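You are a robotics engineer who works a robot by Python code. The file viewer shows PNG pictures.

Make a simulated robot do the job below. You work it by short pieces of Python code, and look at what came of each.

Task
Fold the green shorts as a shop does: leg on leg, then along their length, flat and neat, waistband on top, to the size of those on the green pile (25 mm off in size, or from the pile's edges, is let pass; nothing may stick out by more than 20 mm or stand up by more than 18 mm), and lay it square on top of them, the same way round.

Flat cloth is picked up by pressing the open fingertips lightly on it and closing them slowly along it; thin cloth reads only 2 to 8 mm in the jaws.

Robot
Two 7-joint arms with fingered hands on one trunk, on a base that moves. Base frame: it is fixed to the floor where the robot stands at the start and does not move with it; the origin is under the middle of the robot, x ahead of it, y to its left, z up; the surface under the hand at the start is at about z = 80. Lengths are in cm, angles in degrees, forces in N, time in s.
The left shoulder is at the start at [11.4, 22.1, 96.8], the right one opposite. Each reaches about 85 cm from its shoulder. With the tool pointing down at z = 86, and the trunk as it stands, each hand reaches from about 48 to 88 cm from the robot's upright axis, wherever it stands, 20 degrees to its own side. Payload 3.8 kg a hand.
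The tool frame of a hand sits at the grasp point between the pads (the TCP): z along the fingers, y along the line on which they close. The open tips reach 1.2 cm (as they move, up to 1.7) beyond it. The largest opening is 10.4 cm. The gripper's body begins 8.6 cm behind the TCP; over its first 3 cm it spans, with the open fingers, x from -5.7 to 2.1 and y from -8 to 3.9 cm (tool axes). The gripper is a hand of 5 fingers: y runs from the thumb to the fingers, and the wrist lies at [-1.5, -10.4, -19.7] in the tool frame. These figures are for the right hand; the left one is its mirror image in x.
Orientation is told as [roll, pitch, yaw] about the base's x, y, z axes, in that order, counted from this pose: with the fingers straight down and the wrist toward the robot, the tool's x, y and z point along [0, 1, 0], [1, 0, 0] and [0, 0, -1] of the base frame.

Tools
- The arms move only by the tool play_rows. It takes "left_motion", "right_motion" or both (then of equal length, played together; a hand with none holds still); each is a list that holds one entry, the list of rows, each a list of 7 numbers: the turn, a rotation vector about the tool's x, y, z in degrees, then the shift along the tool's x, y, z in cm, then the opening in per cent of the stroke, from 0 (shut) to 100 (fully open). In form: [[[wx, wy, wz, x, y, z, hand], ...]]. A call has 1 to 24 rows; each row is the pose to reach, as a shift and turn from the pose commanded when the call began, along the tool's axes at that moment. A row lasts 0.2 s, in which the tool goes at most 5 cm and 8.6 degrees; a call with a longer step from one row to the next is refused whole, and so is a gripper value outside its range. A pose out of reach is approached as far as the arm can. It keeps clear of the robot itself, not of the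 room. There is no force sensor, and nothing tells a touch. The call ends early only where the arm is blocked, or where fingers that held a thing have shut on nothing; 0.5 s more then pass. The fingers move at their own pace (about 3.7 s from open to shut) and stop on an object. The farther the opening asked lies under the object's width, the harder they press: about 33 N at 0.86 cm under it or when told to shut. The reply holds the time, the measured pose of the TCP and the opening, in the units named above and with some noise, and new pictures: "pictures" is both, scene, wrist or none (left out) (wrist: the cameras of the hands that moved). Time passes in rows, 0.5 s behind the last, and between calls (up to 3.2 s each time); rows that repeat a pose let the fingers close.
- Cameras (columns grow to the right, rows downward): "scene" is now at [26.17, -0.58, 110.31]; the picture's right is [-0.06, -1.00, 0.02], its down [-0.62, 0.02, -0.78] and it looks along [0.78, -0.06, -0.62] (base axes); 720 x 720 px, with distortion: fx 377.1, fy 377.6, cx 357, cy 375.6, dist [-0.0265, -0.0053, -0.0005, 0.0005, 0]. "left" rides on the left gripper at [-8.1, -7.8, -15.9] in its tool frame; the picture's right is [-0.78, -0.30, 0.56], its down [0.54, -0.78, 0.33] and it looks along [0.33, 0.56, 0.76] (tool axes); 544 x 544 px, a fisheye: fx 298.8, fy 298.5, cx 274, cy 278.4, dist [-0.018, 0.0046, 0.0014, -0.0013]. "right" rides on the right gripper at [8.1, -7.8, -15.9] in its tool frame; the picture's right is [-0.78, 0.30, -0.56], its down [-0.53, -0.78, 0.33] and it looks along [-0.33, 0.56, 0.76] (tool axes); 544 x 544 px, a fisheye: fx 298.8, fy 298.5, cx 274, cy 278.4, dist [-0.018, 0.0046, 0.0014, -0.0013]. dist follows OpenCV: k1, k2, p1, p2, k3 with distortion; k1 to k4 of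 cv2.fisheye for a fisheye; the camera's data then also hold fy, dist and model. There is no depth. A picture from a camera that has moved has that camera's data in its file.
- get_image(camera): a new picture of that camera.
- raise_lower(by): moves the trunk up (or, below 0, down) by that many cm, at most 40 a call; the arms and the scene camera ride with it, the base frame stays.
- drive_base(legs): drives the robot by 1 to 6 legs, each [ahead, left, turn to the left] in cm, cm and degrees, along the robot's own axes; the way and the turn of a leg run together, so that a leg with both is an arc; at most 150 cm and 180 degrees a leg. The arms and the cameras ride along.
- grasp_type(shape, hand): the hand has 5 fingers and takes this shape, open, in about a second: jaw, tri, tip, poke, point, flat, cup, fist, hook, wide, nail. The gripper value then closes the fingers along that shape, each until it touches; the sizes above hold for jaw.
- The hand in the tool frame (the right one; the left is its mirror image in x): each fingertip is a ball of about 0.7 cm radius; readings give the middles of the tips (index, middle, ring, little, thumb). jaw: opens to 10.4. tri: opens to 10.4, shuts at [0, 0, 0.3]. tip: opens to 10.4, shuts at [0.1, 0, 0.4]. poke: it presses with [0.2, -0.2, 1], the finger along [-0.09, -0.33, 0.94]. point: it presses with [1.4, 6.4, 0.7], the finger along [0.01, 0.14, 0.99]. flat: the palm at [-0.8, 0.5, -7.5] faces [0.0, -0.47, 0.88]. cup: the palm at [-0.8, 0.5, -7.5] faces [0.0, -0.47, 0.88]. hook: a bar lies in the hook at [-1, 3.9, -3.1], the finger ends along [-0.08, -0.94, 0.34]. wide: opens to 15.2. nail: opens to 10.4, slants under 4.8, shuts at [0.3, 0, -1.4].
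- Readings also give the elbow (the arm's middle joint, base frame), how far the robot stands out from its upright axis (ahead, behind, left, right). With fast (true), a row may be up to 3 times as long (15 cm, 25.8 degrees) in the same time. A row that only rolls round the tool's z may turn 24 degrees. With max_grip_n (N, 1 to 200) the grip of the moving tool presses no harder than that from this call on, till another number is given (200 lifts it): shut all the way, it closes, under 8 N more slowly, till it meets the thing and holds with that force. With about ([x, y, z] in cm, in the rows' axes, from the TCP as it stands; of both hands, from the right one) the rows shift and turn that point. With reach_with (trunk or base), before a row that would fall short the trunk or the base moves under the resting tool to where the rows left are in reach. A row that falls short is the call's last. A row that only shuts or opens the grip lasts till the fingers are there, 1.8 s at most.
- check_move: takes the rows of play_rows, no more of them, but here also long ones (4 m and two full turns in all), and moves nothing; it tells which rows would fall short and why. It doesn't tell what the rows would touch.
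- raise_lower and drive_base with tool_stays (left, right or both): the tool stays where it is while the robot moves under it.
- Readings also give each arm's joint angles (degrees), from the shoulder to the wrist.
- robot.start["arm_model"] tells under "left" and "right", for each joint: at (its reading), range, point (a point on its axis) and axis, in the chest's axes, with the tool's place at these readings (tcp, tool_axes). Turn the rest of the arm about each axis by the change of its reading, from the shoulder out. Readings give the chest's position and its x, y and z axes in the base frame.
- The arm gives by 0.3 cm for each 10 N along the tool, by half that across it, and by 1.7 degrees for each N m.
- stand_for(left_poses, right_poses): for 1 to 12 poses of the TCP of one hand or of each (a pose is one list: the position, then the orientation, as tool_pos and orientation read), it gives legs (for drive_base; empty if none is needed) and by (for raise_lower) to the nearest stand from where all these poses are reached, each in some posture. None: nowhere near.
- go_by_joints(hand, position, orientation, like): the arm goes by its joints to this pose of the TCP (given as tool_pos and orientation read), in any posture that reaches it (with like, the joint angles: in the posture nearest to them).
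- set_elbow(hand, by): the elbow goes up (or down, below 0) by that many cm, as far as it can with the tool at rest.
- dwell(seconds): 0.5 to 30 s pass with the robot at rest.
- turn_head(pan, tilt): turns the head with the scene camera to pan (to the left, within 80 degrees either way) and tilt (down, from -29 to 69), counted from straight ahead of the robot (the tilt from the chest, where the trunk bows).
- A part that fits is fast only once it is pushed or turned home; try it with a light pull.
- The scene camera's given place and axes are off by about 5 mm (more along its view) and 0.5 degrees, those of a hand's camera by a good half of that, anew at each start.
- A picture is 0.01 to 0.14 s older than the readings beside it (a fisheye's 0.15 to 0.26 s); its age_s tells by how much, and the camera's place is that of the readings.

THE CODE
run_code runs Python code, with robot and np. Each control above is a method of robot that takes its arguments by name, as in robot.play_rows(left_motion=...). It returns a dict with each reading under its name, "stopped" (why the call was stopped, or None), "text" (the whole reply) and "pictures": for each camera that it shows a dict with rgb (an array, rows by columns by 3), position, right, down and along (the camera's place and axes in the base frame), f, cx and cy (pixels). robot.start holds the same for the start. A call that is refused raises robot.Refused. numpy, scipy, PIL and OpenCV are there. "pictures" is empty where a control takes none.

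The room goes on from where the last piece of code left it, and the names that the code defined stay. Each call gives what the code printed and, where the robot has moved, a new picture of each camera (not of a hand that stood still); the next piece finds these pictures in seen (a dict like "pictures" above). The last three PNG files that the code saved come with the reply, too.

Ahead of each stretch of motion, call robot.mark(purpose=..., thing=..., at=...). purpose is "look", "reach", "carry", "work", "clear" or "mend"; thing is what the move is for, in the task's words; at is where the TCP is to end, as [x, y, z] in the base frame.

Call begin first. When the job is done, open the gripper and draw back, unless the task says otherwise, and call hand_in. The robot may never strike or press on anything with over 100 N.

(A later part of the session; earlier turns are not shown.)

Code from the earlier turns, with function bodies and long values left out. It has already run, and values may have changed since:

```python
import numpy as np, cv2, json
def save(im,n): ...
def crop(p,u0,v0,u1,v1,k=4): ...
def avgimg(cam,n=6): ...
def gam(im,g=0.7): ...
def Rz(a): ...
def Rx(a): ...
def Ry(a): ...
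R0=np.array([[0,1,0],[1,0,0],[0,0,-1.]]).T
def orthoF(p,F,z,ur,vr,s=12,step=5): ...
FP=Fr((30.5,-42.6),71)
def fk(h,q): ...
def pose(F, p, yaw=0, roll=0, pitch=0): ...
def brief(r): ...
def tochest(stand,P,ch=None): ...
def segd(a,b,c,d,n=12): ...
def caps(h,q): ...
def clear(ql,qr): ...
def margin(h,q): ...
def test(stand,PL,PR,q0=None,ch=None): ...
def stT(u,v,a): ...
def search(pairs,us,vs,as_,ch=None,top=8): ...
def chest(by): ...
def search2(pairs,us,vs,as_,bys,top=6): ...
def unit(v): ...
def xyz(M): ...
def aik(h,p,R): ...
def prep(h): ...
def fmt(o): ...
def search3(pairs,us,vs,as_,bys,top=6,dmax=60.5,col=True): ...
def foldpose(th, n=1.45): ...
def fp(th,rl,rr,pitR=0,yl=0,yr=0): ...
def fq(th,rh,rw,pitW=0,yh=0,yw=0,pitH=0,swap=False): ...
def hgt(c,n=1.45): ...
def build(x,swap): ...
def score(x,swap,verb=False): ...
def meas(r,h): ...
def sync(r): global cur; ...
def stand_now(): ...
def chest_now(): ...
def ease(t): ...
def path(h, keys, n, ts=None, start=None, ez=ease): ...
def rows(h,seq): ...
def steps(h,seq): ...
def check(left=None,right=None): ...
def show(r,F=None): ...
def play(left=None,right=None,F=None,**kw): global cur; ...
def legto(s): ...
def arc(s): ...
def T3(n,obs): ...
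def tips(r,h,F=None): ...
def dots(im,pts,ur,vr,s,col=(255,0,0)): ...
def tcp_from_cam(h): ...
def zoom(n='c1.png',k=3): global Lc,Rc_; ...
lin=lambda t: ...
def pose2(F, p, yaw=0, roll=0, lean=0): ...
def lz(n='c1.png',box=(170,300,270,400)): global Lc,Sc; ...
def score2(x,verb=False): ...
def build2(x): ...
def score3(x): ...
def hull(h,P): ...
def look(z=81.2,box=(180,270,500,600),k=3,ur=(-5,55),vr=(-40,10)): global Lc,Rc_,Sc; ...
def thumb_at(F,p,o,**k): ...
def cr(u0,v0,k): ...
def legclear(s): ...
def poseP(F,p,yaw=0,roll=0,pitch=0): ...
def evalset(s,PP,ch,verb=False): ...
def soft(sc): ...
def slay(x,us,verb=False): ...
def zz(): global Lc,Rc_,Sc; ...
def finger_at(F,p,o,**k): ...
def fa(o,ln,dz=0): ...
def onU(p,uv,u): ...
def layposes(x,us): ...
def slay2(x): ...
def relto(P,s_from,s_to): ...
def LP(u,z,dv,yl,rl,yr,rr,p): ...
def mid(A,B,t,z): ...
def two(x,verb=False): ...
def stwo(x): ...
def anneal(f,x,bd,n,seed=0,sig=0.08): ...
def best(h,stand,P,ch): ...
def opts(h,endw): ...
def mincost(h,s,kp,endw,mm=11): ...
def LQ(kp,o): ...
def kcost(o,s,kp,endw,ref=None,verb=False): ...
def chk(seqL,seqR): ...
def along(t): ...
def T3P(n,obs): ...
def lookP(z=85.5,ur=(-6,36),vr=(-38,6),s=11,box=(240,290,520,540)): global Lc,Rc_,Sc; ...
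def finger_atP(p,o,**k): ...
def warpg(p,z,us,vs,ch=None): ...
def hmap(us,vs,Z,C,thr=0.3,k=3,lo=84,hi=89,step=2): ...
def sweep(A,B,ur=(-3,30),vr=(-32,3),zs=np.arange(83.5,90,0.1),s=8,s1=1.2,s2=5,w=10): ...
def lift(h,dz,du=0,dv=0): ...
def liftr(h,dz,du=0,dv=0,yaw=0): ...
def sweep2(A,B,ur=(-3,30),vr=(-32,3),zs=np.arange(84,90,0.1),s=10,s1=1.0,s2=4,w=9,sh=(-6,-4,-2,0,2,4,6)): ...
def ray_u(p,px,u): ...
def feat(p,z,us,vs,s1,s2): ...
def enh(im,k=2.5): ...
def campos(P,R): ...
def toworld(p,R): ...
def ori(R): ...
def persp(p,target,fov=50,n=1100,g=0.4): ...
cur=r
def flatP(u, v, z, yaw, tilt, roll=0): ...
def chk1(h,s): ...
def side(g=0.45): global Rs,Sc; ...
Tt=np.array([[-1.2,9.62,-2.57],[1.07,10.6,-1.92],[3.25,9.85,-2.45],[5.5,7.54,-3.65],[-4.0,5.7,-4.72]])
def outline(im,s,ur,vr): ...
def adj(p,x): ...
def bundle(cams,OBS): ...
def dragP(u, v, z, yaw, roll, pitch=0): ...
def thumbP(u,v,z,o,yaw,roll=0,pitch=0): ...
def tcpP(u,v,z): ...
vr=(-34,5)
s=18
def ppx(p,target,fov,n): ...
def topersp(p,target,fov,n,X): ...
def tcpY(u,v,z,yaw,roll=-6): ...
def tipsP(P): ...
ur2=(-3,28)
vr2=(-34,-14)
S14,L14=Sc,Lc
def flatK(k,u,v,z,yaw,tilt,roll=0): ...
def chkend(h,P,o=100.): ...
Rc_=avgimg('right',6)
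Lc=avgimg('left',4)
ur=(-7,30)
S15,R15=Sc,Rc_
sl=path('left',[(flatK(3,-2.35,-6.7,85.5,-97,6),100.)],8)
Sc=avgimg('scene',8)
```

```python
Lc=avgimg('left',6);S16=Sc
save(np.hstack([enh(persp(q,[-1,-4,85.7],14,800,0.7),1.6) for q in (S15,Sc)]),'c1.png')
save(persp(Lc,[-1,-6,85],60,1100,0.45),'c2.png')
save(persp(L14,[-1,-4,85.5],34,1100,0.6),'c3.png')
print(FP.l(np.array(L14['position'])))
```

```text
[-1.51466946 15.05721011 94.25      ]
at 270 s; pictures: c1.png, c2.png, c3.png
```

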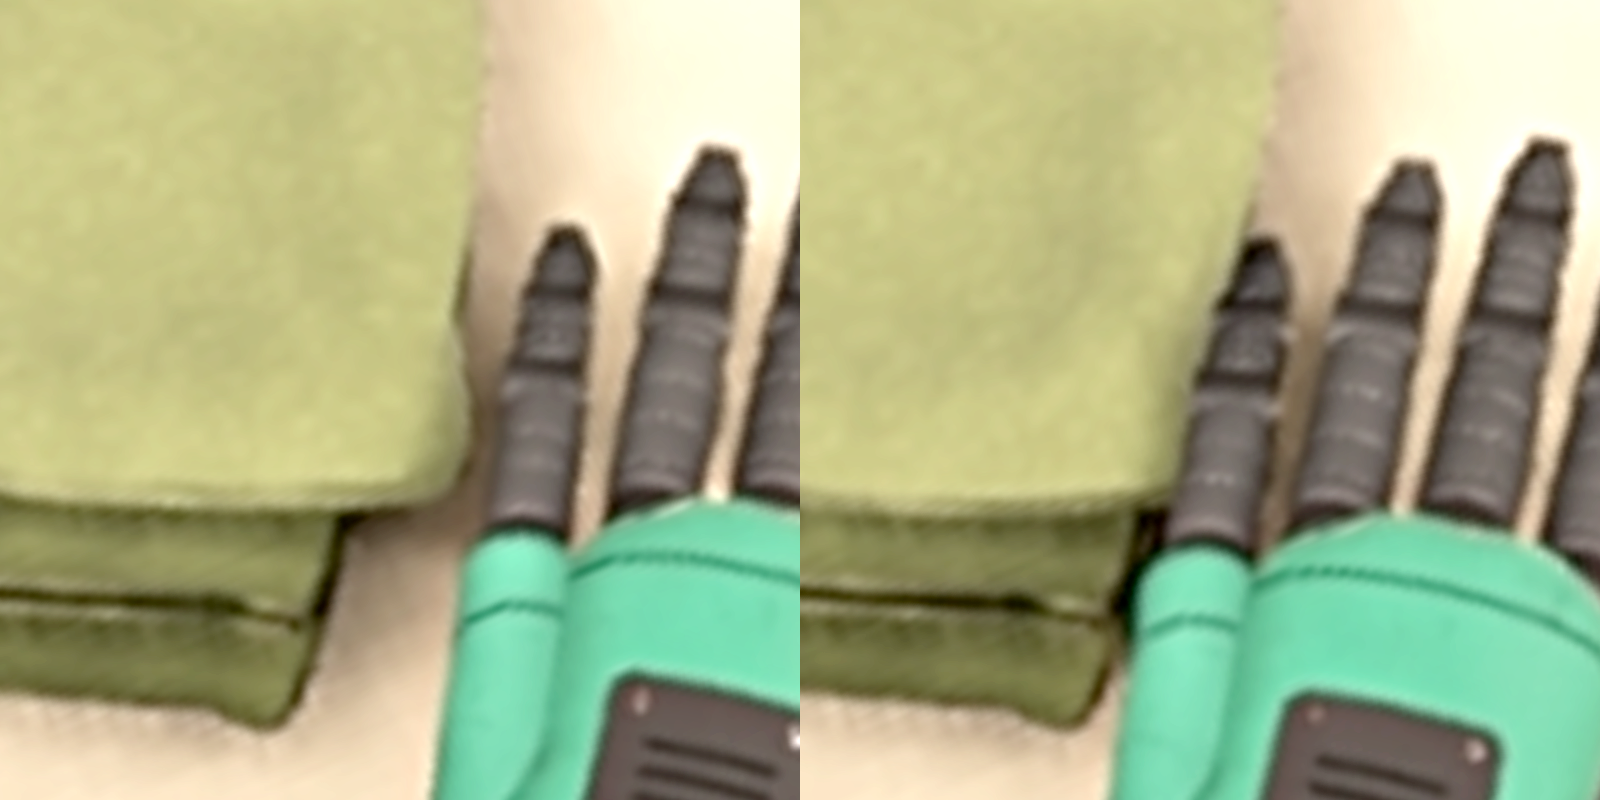

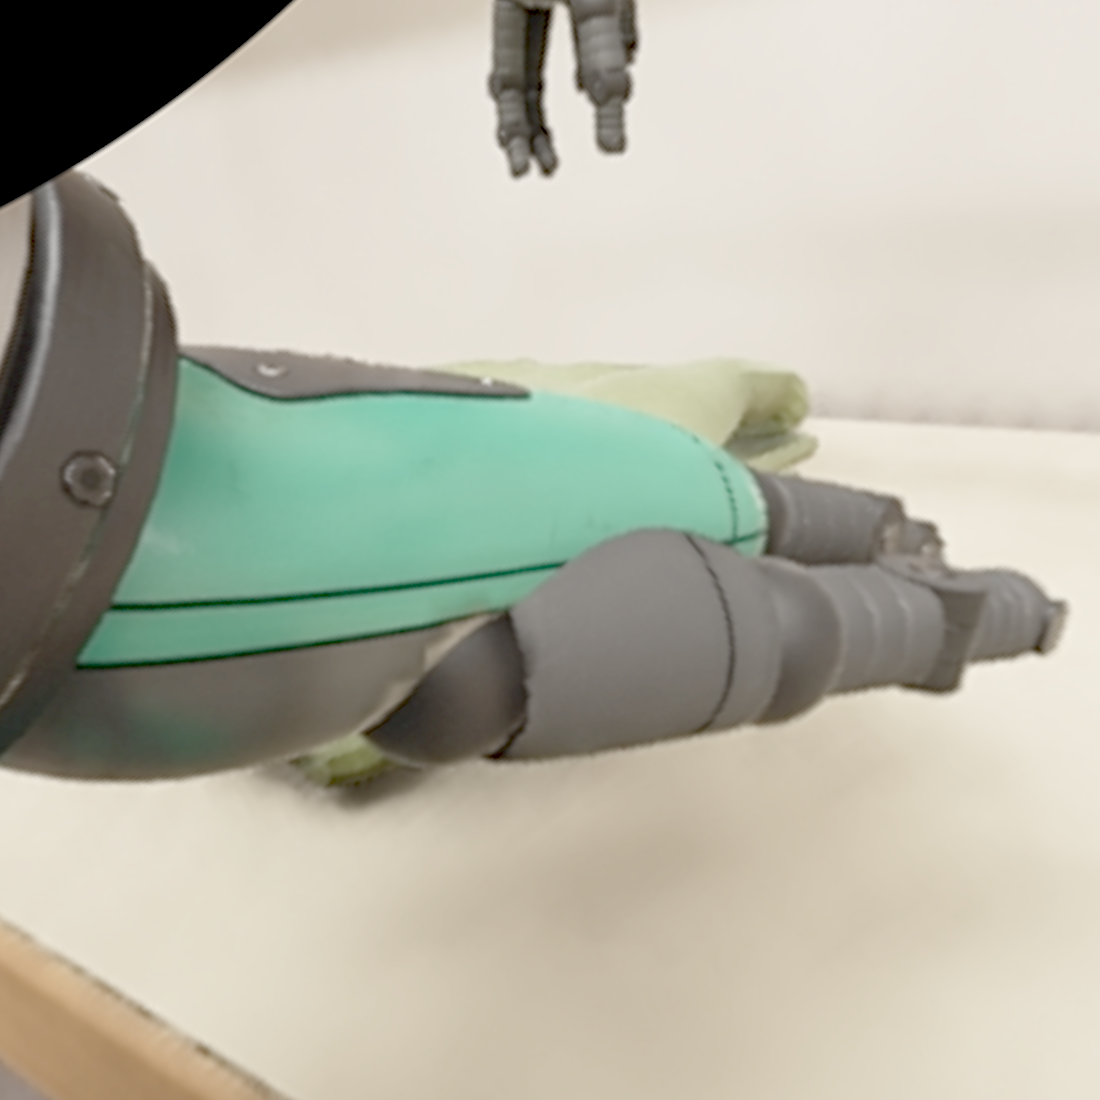

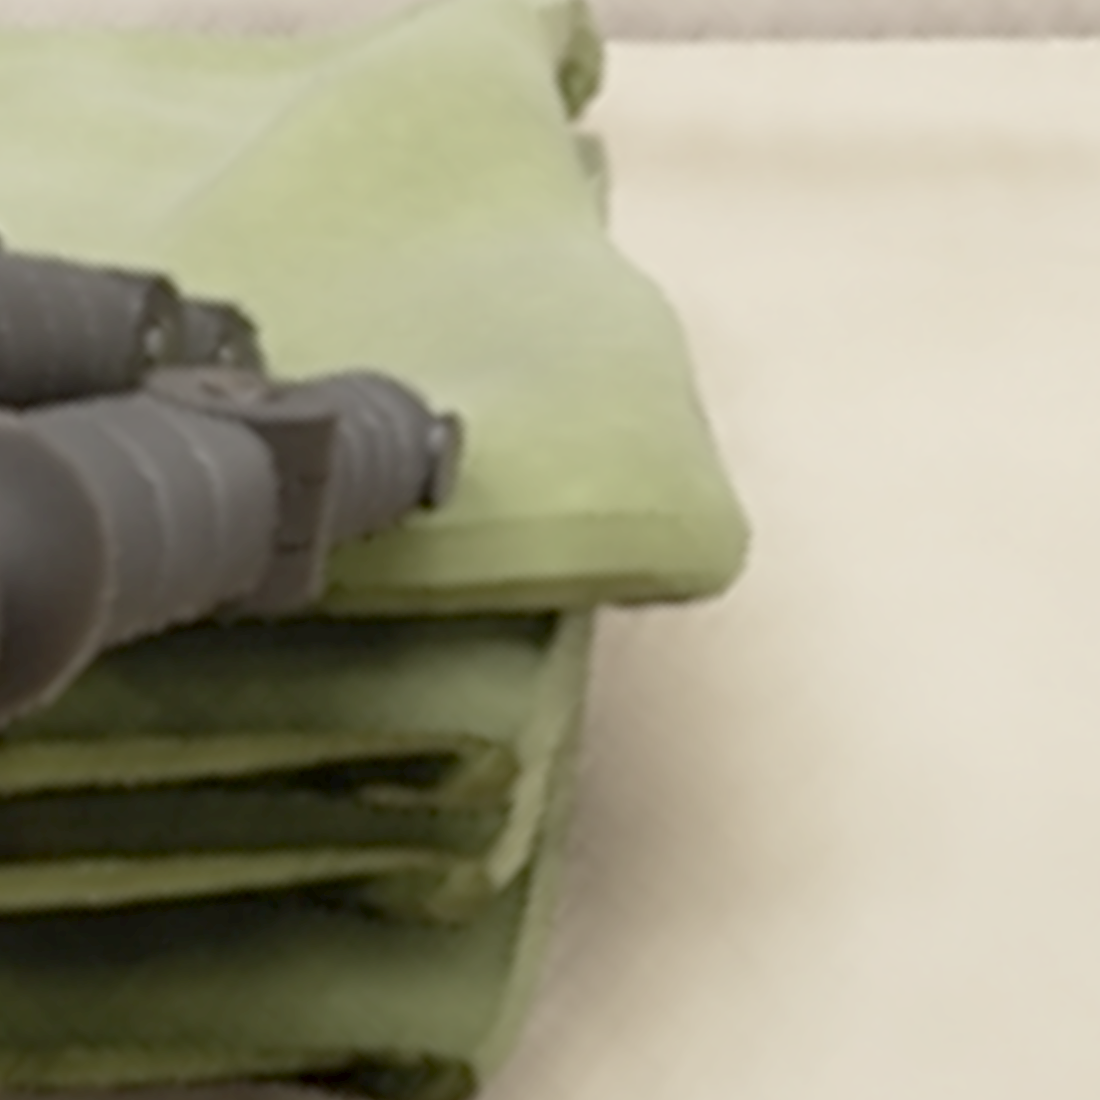

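```python
sl=path('left',[(flatK(3,-3.2,-6.8,87.5,-97,7),100.),(flatK(3,-1.0,-6.4,90.8,-96,9),100.),(flatP(9,-7.4,91.2,-92,12),100.),(flatP(20.4,-6.4,89.2,-88,14),100.),(flatP(21.3,-6.2,84.9,-88,14),100.)],22,ts=[.15,.29,.52,.76,1])
print(chk1('left',sl),tipsP(sl[-1]))
robot.mark(purpose='mend',thing='green shorts',at=[float(x) for x in sl[-1][0]])
play(sl,None,F=FP,pictures='none')
print(tips(cur,'left',FP))
Sc=avgimg('scene',8);Lc=avgimg('left',4)
save(np.hstack([outline(orthoF(q,FP,86.0,ur,vr,s=s),s,ur,vr) for q in (S15,Sc)]),'c1.png')
save(gam(crop(Sc,240,290,520,540,4),0.65),'c2.png')
save(persp(Lc,[6,-3,86.3],60,1100,0.6),'c3.png')
```

```text
['every row is in reach'] [[19.0, -5.2, 85.3], [21.3, -6.2, 84.9], [23.4, -5.3, 85.2], [25.6, -2.7, 85.8], [16.0, -0.9, 86.4]]
t 274.5 stopped None base [-4.28, -43.2, 31.4] chest [-4.94, -43.45, 121.29]
left F [19.79  3.53 81.08] err [-0.1  -0.05  0.61] rot err [-1.9 -0.4 -0.2] w 0.0 q [50.2, 41.7, -82.9, 110.0, 19.3, -33.4, 40.3]
right F [ 14.42 -32.    97.94] err [ 0.02  0.   -0.06] rot err [0.1 0.  0.1] w 7.29 q [93.4, 59.8, -93.8, 86.1, -110.0, 52.6, -156.0]
["left joints allow a turn about the tool's z of: [30.0, -130.0]"]
[[18.79 -5.09 86.16]
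 [21.18 -6.33 86.16]
 [23.29 -5.2  86.3 ]
 [25.5  -2.59 86.69]
 [15.82 -0.8  87.09]]
at 275 s; pictures: scene, left, c1.png, c2.png, c3.png
```

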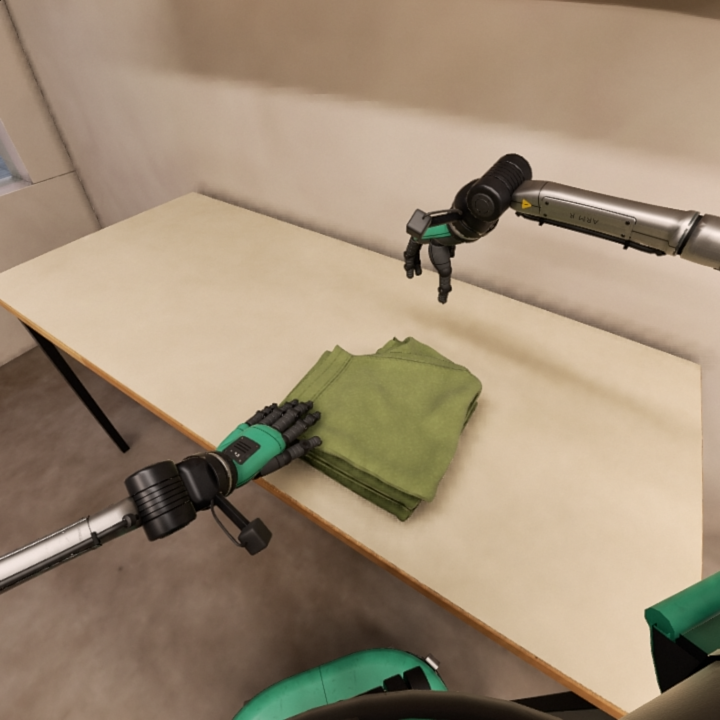

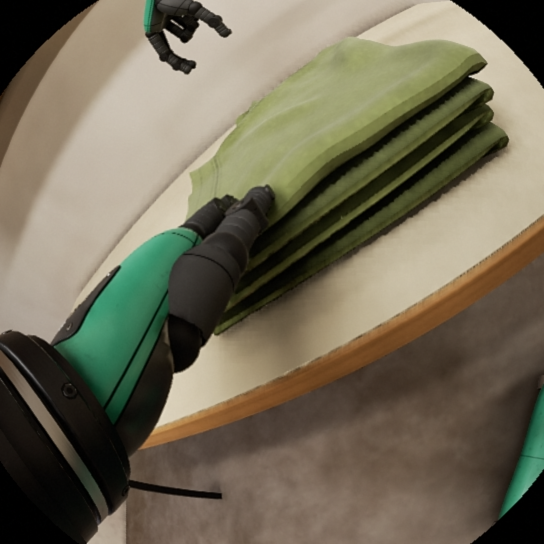

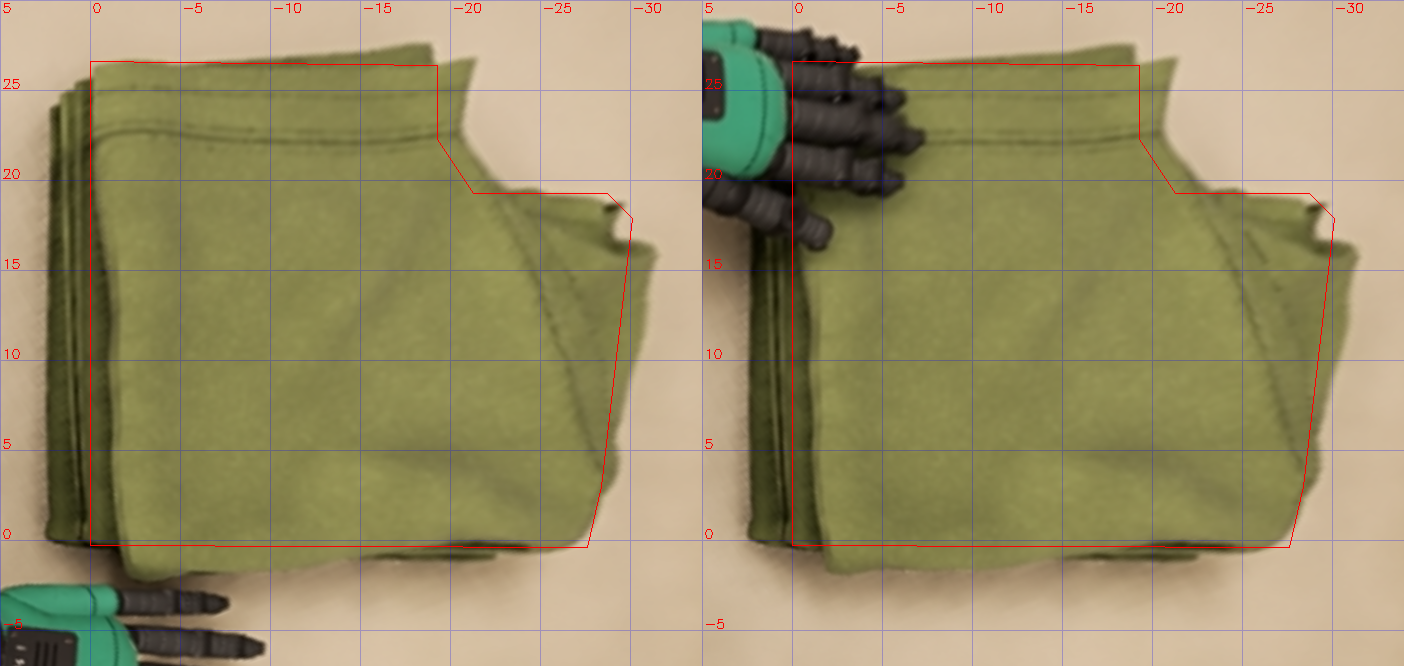

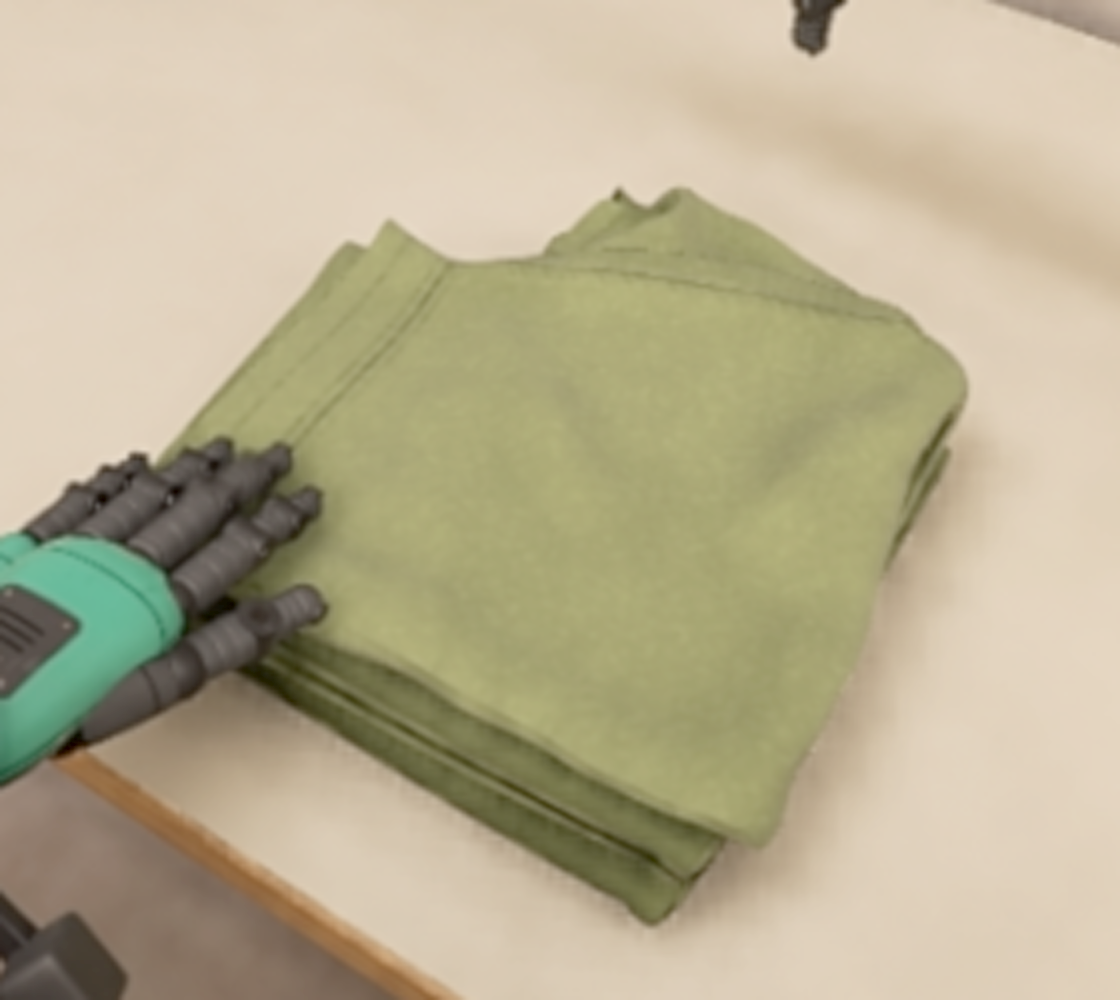

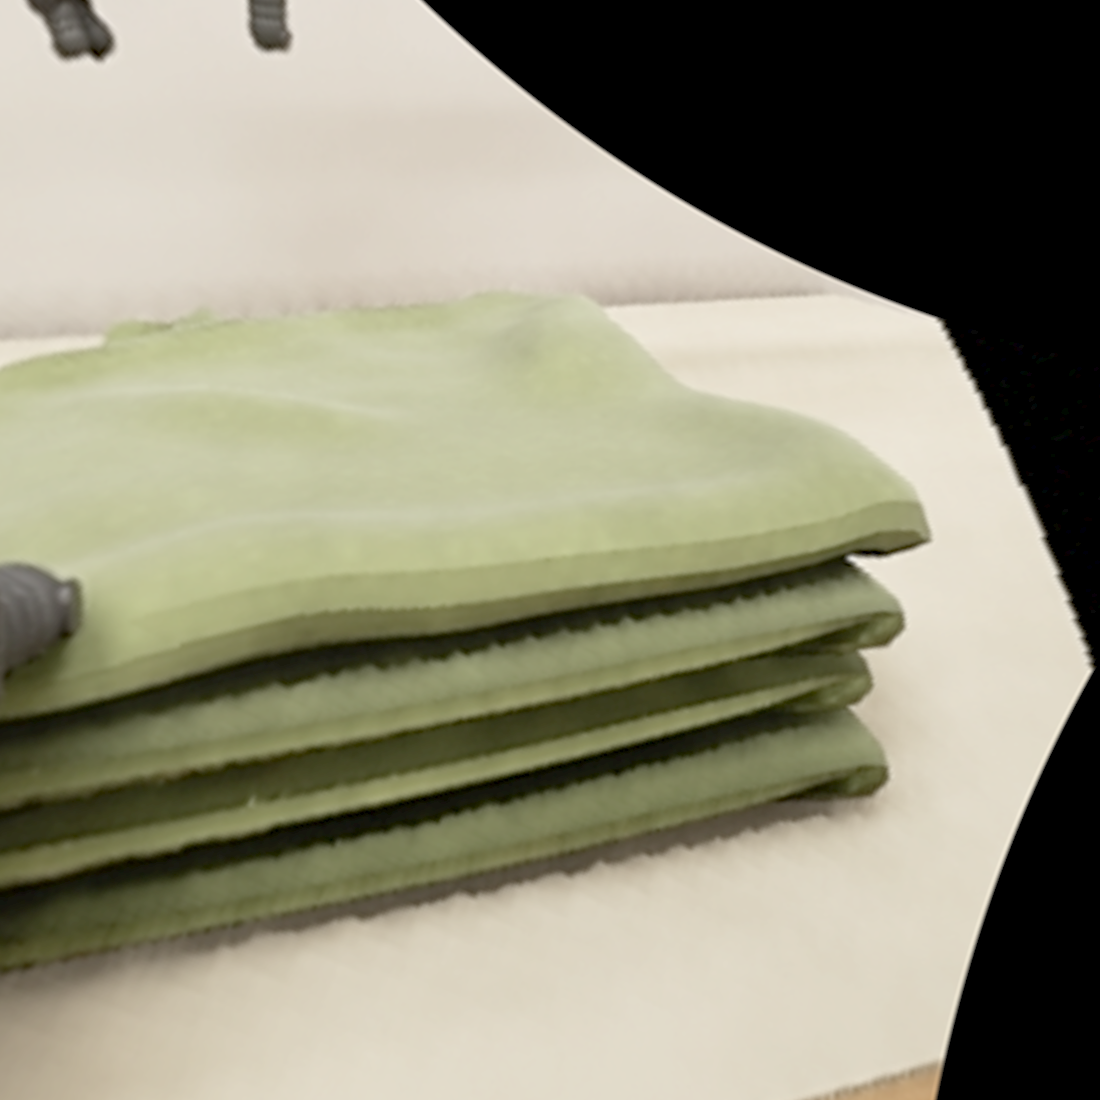

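```python
S17,L17=Sc,Lc
sl=path('left',[(flatP(22.7,-6.2,84.9,-88,14),100.)],7)
print(chk1('left',sl))
robot.mark(purpose='mend',thing='green shorts',at=[float(x) for x in sl[-1][0]])
play(sl,None,F=FP,pictures='none')
print(tips(cur,'left',FP))
Sc=avgimg('scene',8);Lc=avgimg('left',4)
save(np.hstack([outline(orthoF(q,FP,86.0,ur,vr,s=s),s,ur,vr) for q in (S17,Sc)]),'c1.png')
save(gam(crop(Sc,240,290,520,540,4),0.65),'c2.png')
save(persp(Lc,[6,-3,86.3],60,1100,0.6),'c3.png')
```

```text
['every row is in reach']
t 276.6 stopped None base [-4.27, -43.21, 31.4] chest [-4.89, -43.54, 121.31]
left F [20.8   3.31 81.2 ] err [-0.48 -0.26  0.73] rot err [-2.  -0.7 -1.4] w 9.58 q [52.1, 42.3, -83.8, 108.6, 22.6, -31.0, 37.6]
right F [ 14.34 -32.05  97.94] err [-0.06 -0.05 -0.06] rot err [0.1 0.  0.1] w 7.29 q [93.4, 59.8, -93.8, 86.1, -110.0, 52.7, -156.0]
["left joints allow a turn about the tool's z of: [20.0, -130.0]"]
[[19.77 -5.15 86.21]
 [21.79 -6.38 86.2 ]
 [24.1  -5.36 86.19]
 [26.35 -2.91 86.85]
 [16.72 -0.91 87.2 ]]
at 277 s; pictures: scene, left, c1.png, c2.png, c3.png
```

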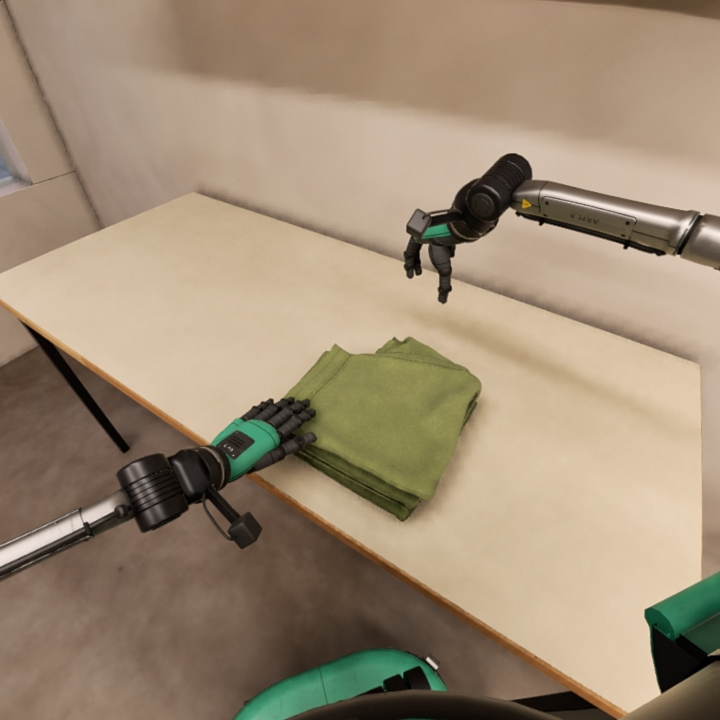

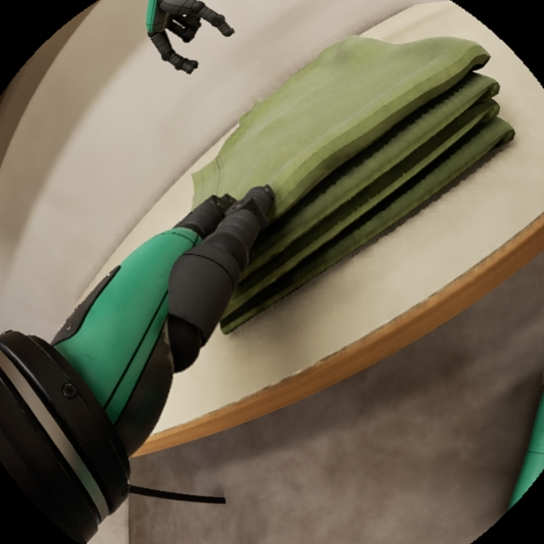

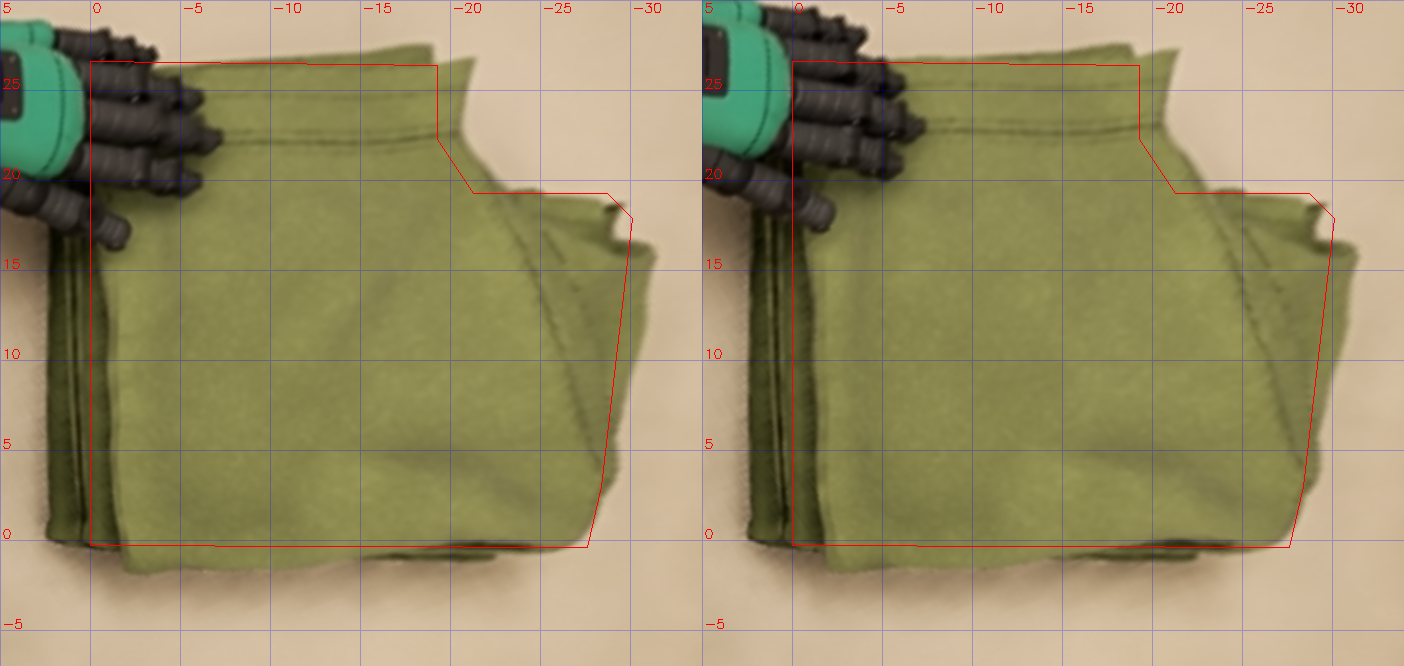

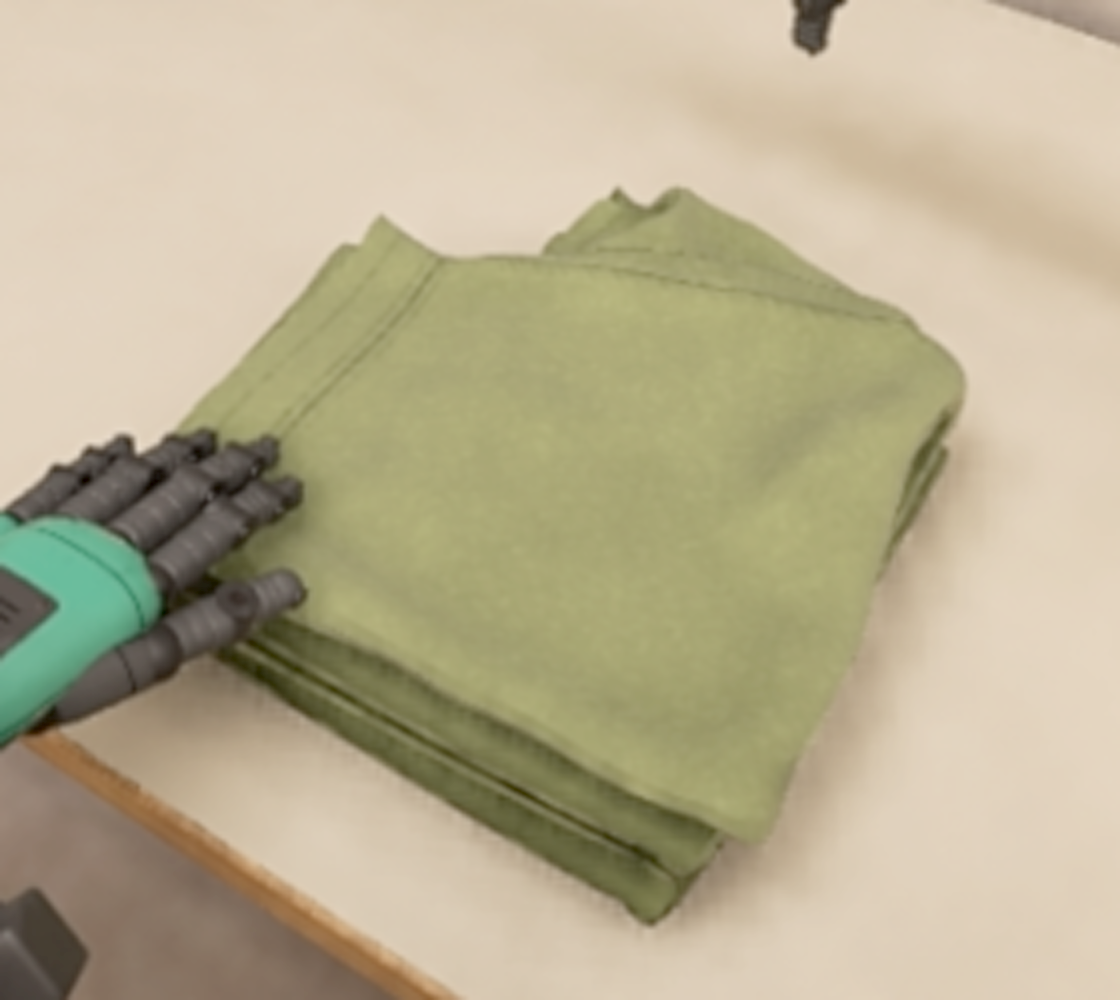

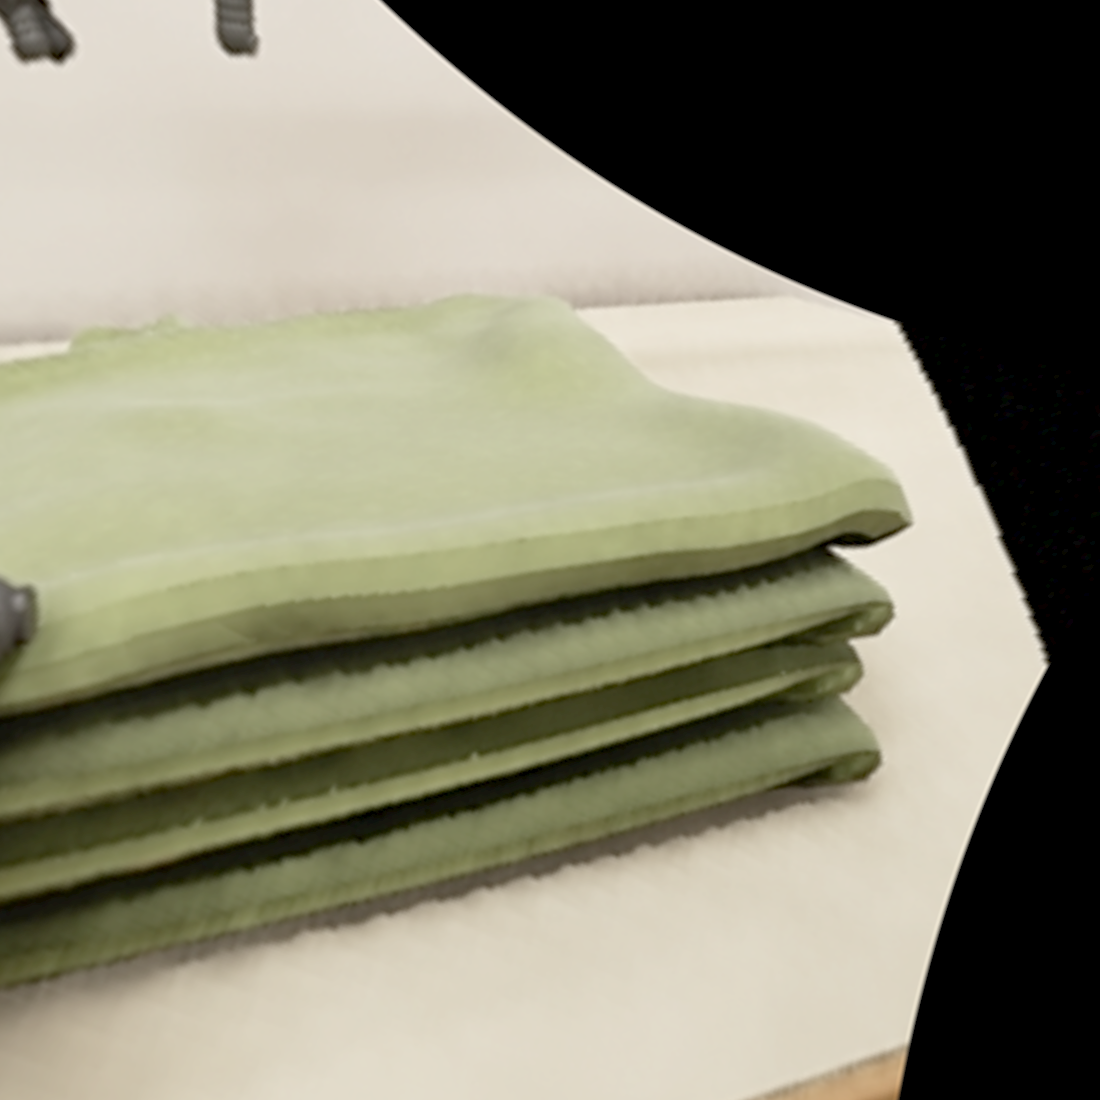

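```python
S18,L18=Sc,Lc
sl=path('left',[(flatP(23.6,-6.0,84.9,-88,14),100.)],6)
robot.mark(purpose='mend',thing='green shorts',at=[float(x) for x in sl[-1][0]])
play(sl,None,F=FP,pictures='none')
print(tips(cur,'left',FP))
Sc=avgimg('scene',8);Lc=avgimg('left',4);Rc_=avgimg('right',6)
save(np.hstack([outline(orthoF(q,FP,86.0,ur,vr,s=s),s,ur,vr) for q in (S18,Sc)]),'c1.png')
ur3=(-3,30)
save(np.hstack([enh(orthoF(q,FP,86.0,ur3,vr2,s=34,step=2),1.6) for q in (R15,Rc_)]),'c2.png')
save(persp(Lc,[6,-3,86.3],60,1100,0.6),'c3.png')
```

```text
t 278.3 stopped None base [-4.27, -43.21, 31.4] chest [-4.87, -43.53, 121.31]
left F [21.82  3.49 81.22] err [-0.37 -0.28  0.75] rot err [-2.  -0.7 -1.3] w 9.58 q [53.0, 43.1, -84.1, 107.9, 24.4, -29.7, 36.4]
right F [ 14.36 -32.05  97.93] err [-0.04 -0.05 -0.07] rot err [0.1 0.  0.1] w 7.29 q [93.4, 59.8, -93.8, 86.1, -110.0, 52.7, -156.0]
["left joints allow a turn about the tool's z of: [20.0, -130.0]"]
[[20.68 -5.04 86.18]
 [22.94 -6.23 86.08]
 [25.13 -5.17 86.21]
 [27.38 -2.72 86.87]
 [17.74 -0.74 87.22]]
at 278 s; pictures: scene, left, c1.png, c2.png, c3.png
```

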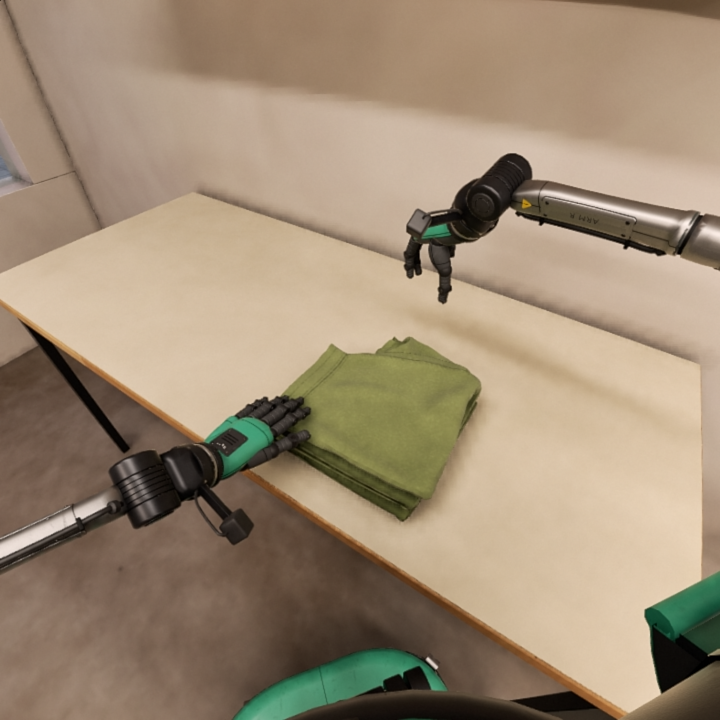

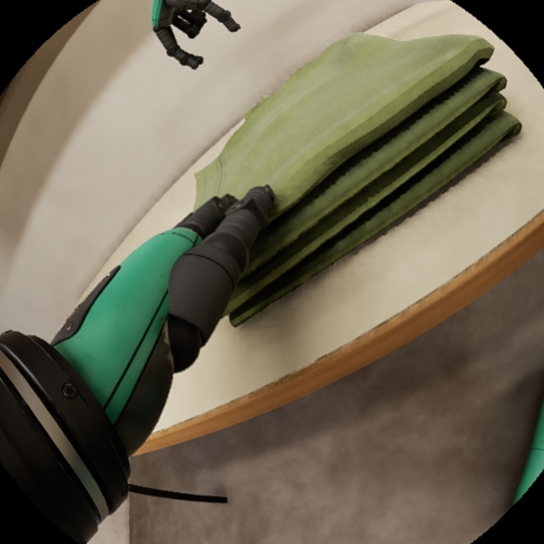

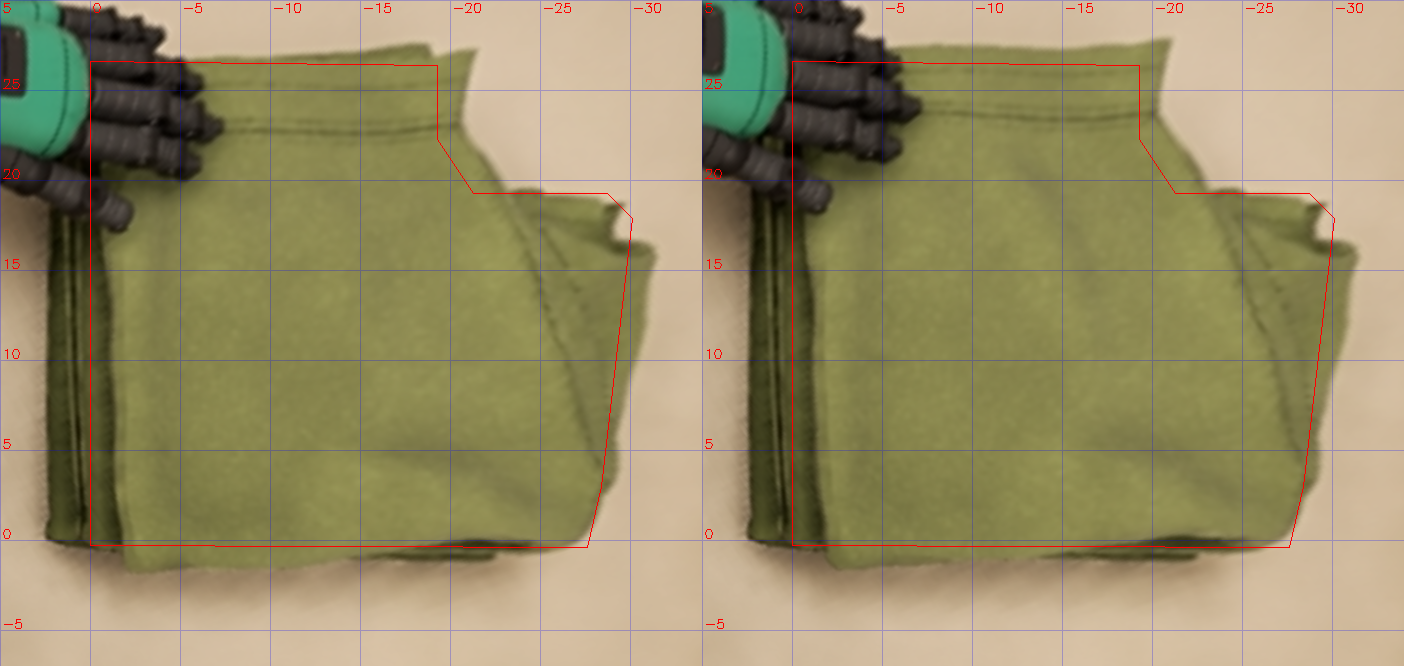

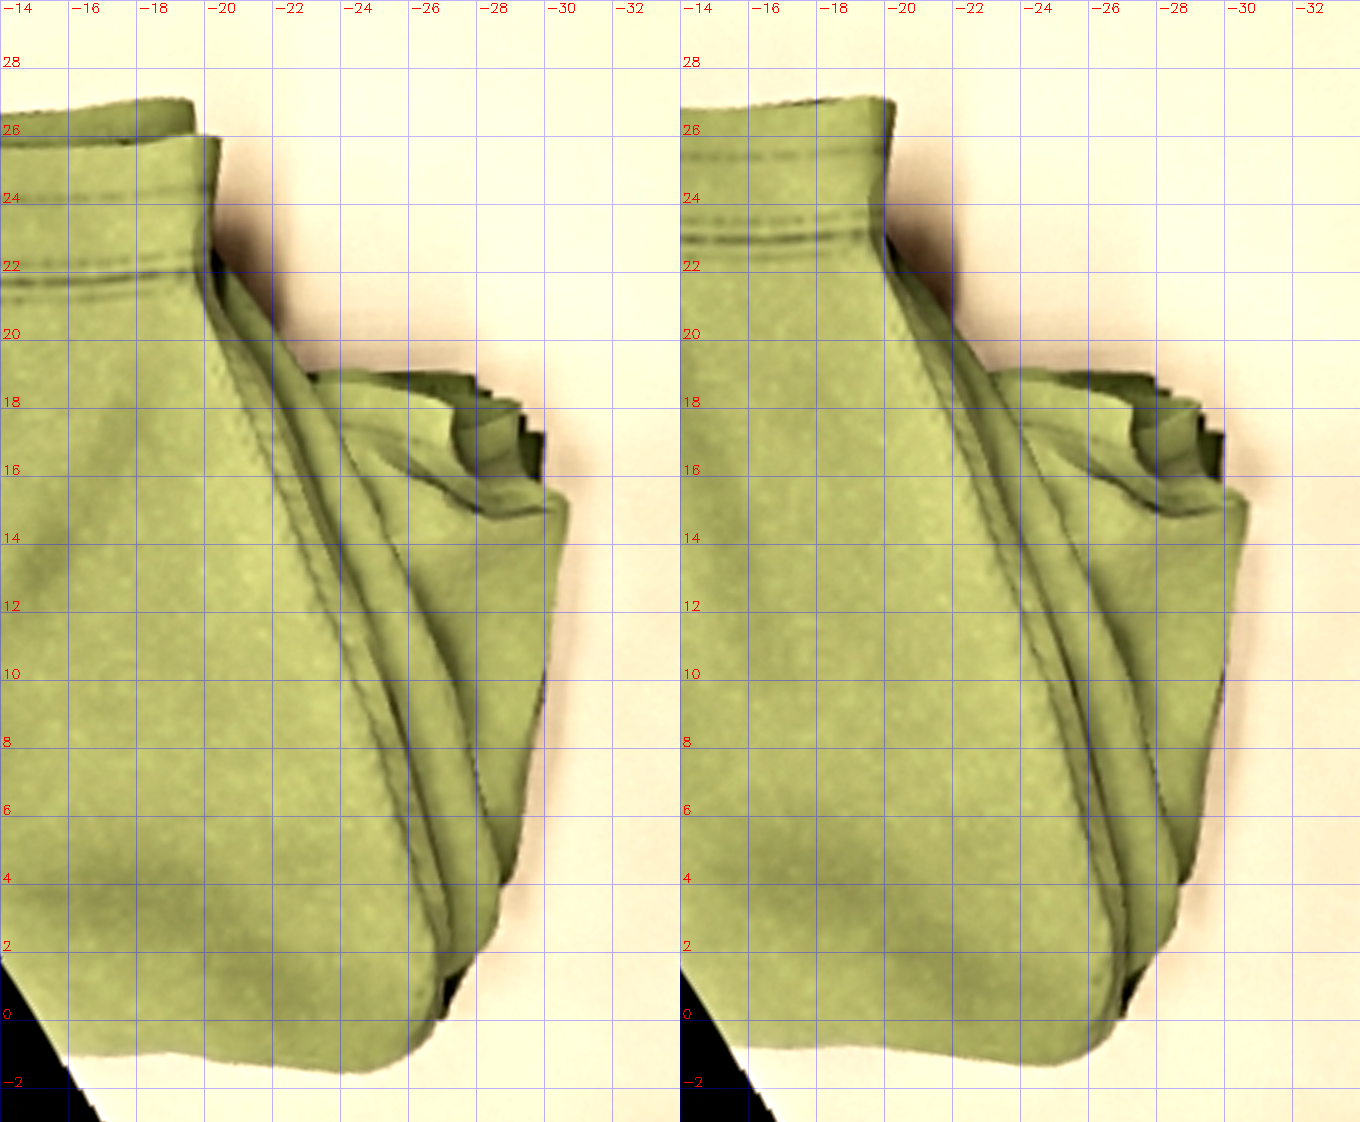

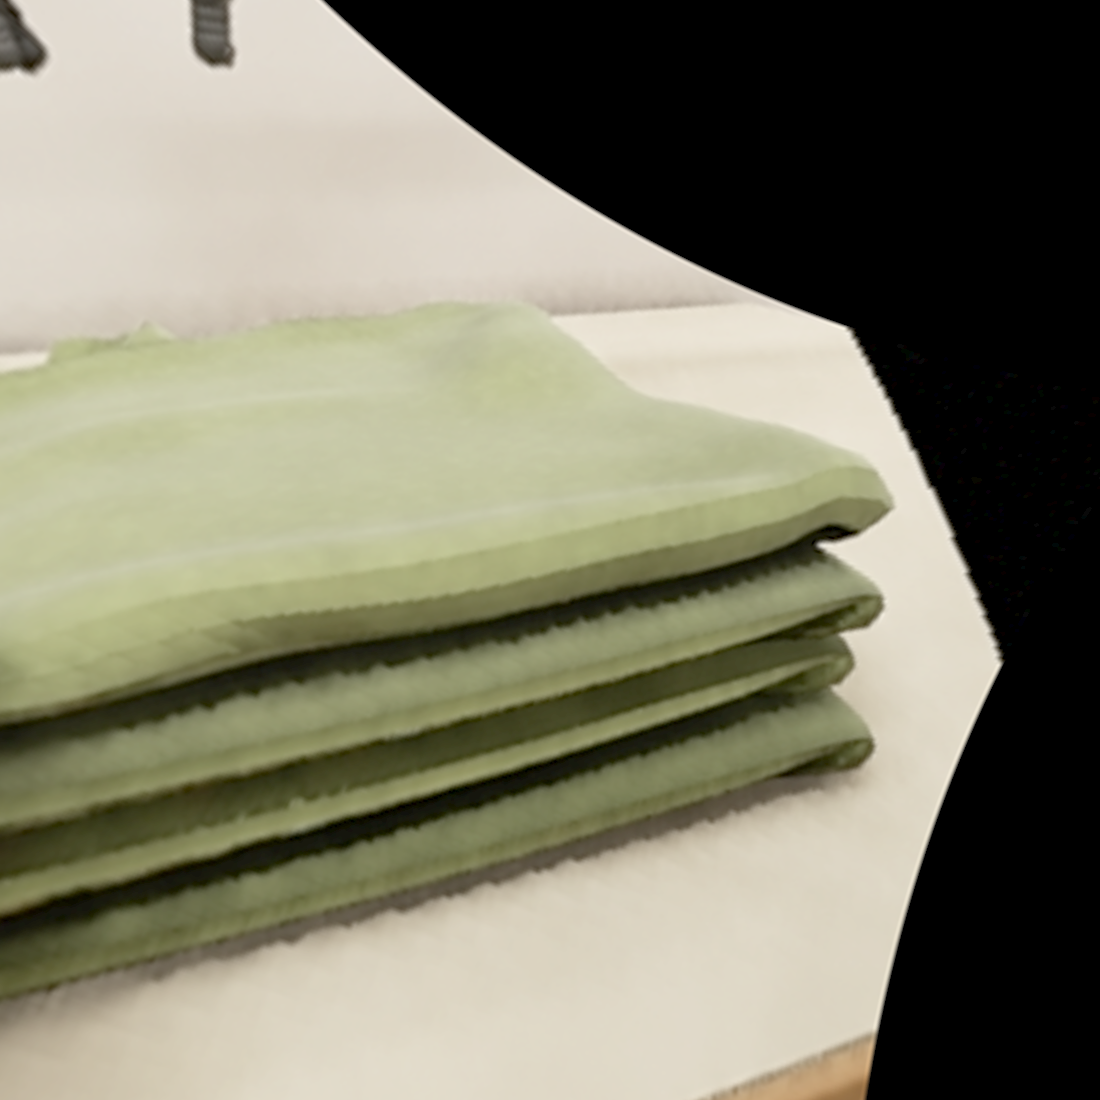

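```python
S19,R19=Sc,Rc_
sl=path('left',[(flatP(22.2,-6.0,85.0,-88,14),100.)],4)
sl+=path('left',[(flatP(22.0,-6.4,89.0,-88,13),100.),(flatP(16,-14,90.5,-89,12),100.),(flatP(10.4,-21.8,89,-90,12),100.),(flatP(10.0,-22.4,85.0,-90,12),100.)],18,ts=[.22,.48,.74,1],start=((sl[-1][0],sl[-1][1]),100.))
print(chk1('left',sl),tipsP(sl[-1]))
robot.mark(purpose='mend',thing='green shorts',at=[float(x) for x in sl[-1][0]])
play(sl,None,F=FP,pictures='none')
print(tips(cur,'left',FP))
Sc=avgimg('scene',8);Lc=avgimg('left',4);Rc_=avgimg('right',6)
save(np.hstack([outline(orthoF(q,FP,86.0,ur,vr,s=s),s,ur,vr) for q in (S19,Sc)]),'c1.png')
save(np.hstack([enh(orthoF(q,FP,86.0,ur3,vr2,s=34,step=2),1.6) for q in (R19,Rc_)]),'c2.png')
save(persp(Lc,[2,-16,86.3],80,1100,0.6),'c3.png')
```

```text
['every row is in reach'] [[7.7, -21.3, 85.4], [10.0, -22.4, 85.0], [12.2, -21.5, 85.3], [14.4, -19.0, 85.8], [4.9, -16.9, 86.3]]
t 283.3 stopped None base [-4.28, -43.2, 31.4] chest [-4.94, -43.4, 121.27]
left F [  8.9  -12.83  80.98] err [-0.03 -0.09  0.75] rot err [-2.1 -0.3 -0.1] w 0.0 q [53.1, 5.8, -84.7, 80.9, 14.1, -37.1, 43.8]
right F [ 14.44 -31.95  97.95] err [ 0.04  0.05 -0.05] rot err [0.1 0.1 0.1] w 7.29 q [93.4, 59.8, -93.8, 86.2, -110.0, 52.7, -156.0]
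["left joints allow a turn about the tool's z of: [20.0, -60.0]"]
[[  7.71 -21.33  86.57]
 [  9.94 -22.47  86.55]
 [ 12.22 -21.45  86.56]
 [ 14.41 -18.92  86.82]
 [  4.8  -16.78  87.16]]
at 283 s; pictures: scene, left, c1.png, c2.png, c3.png
```

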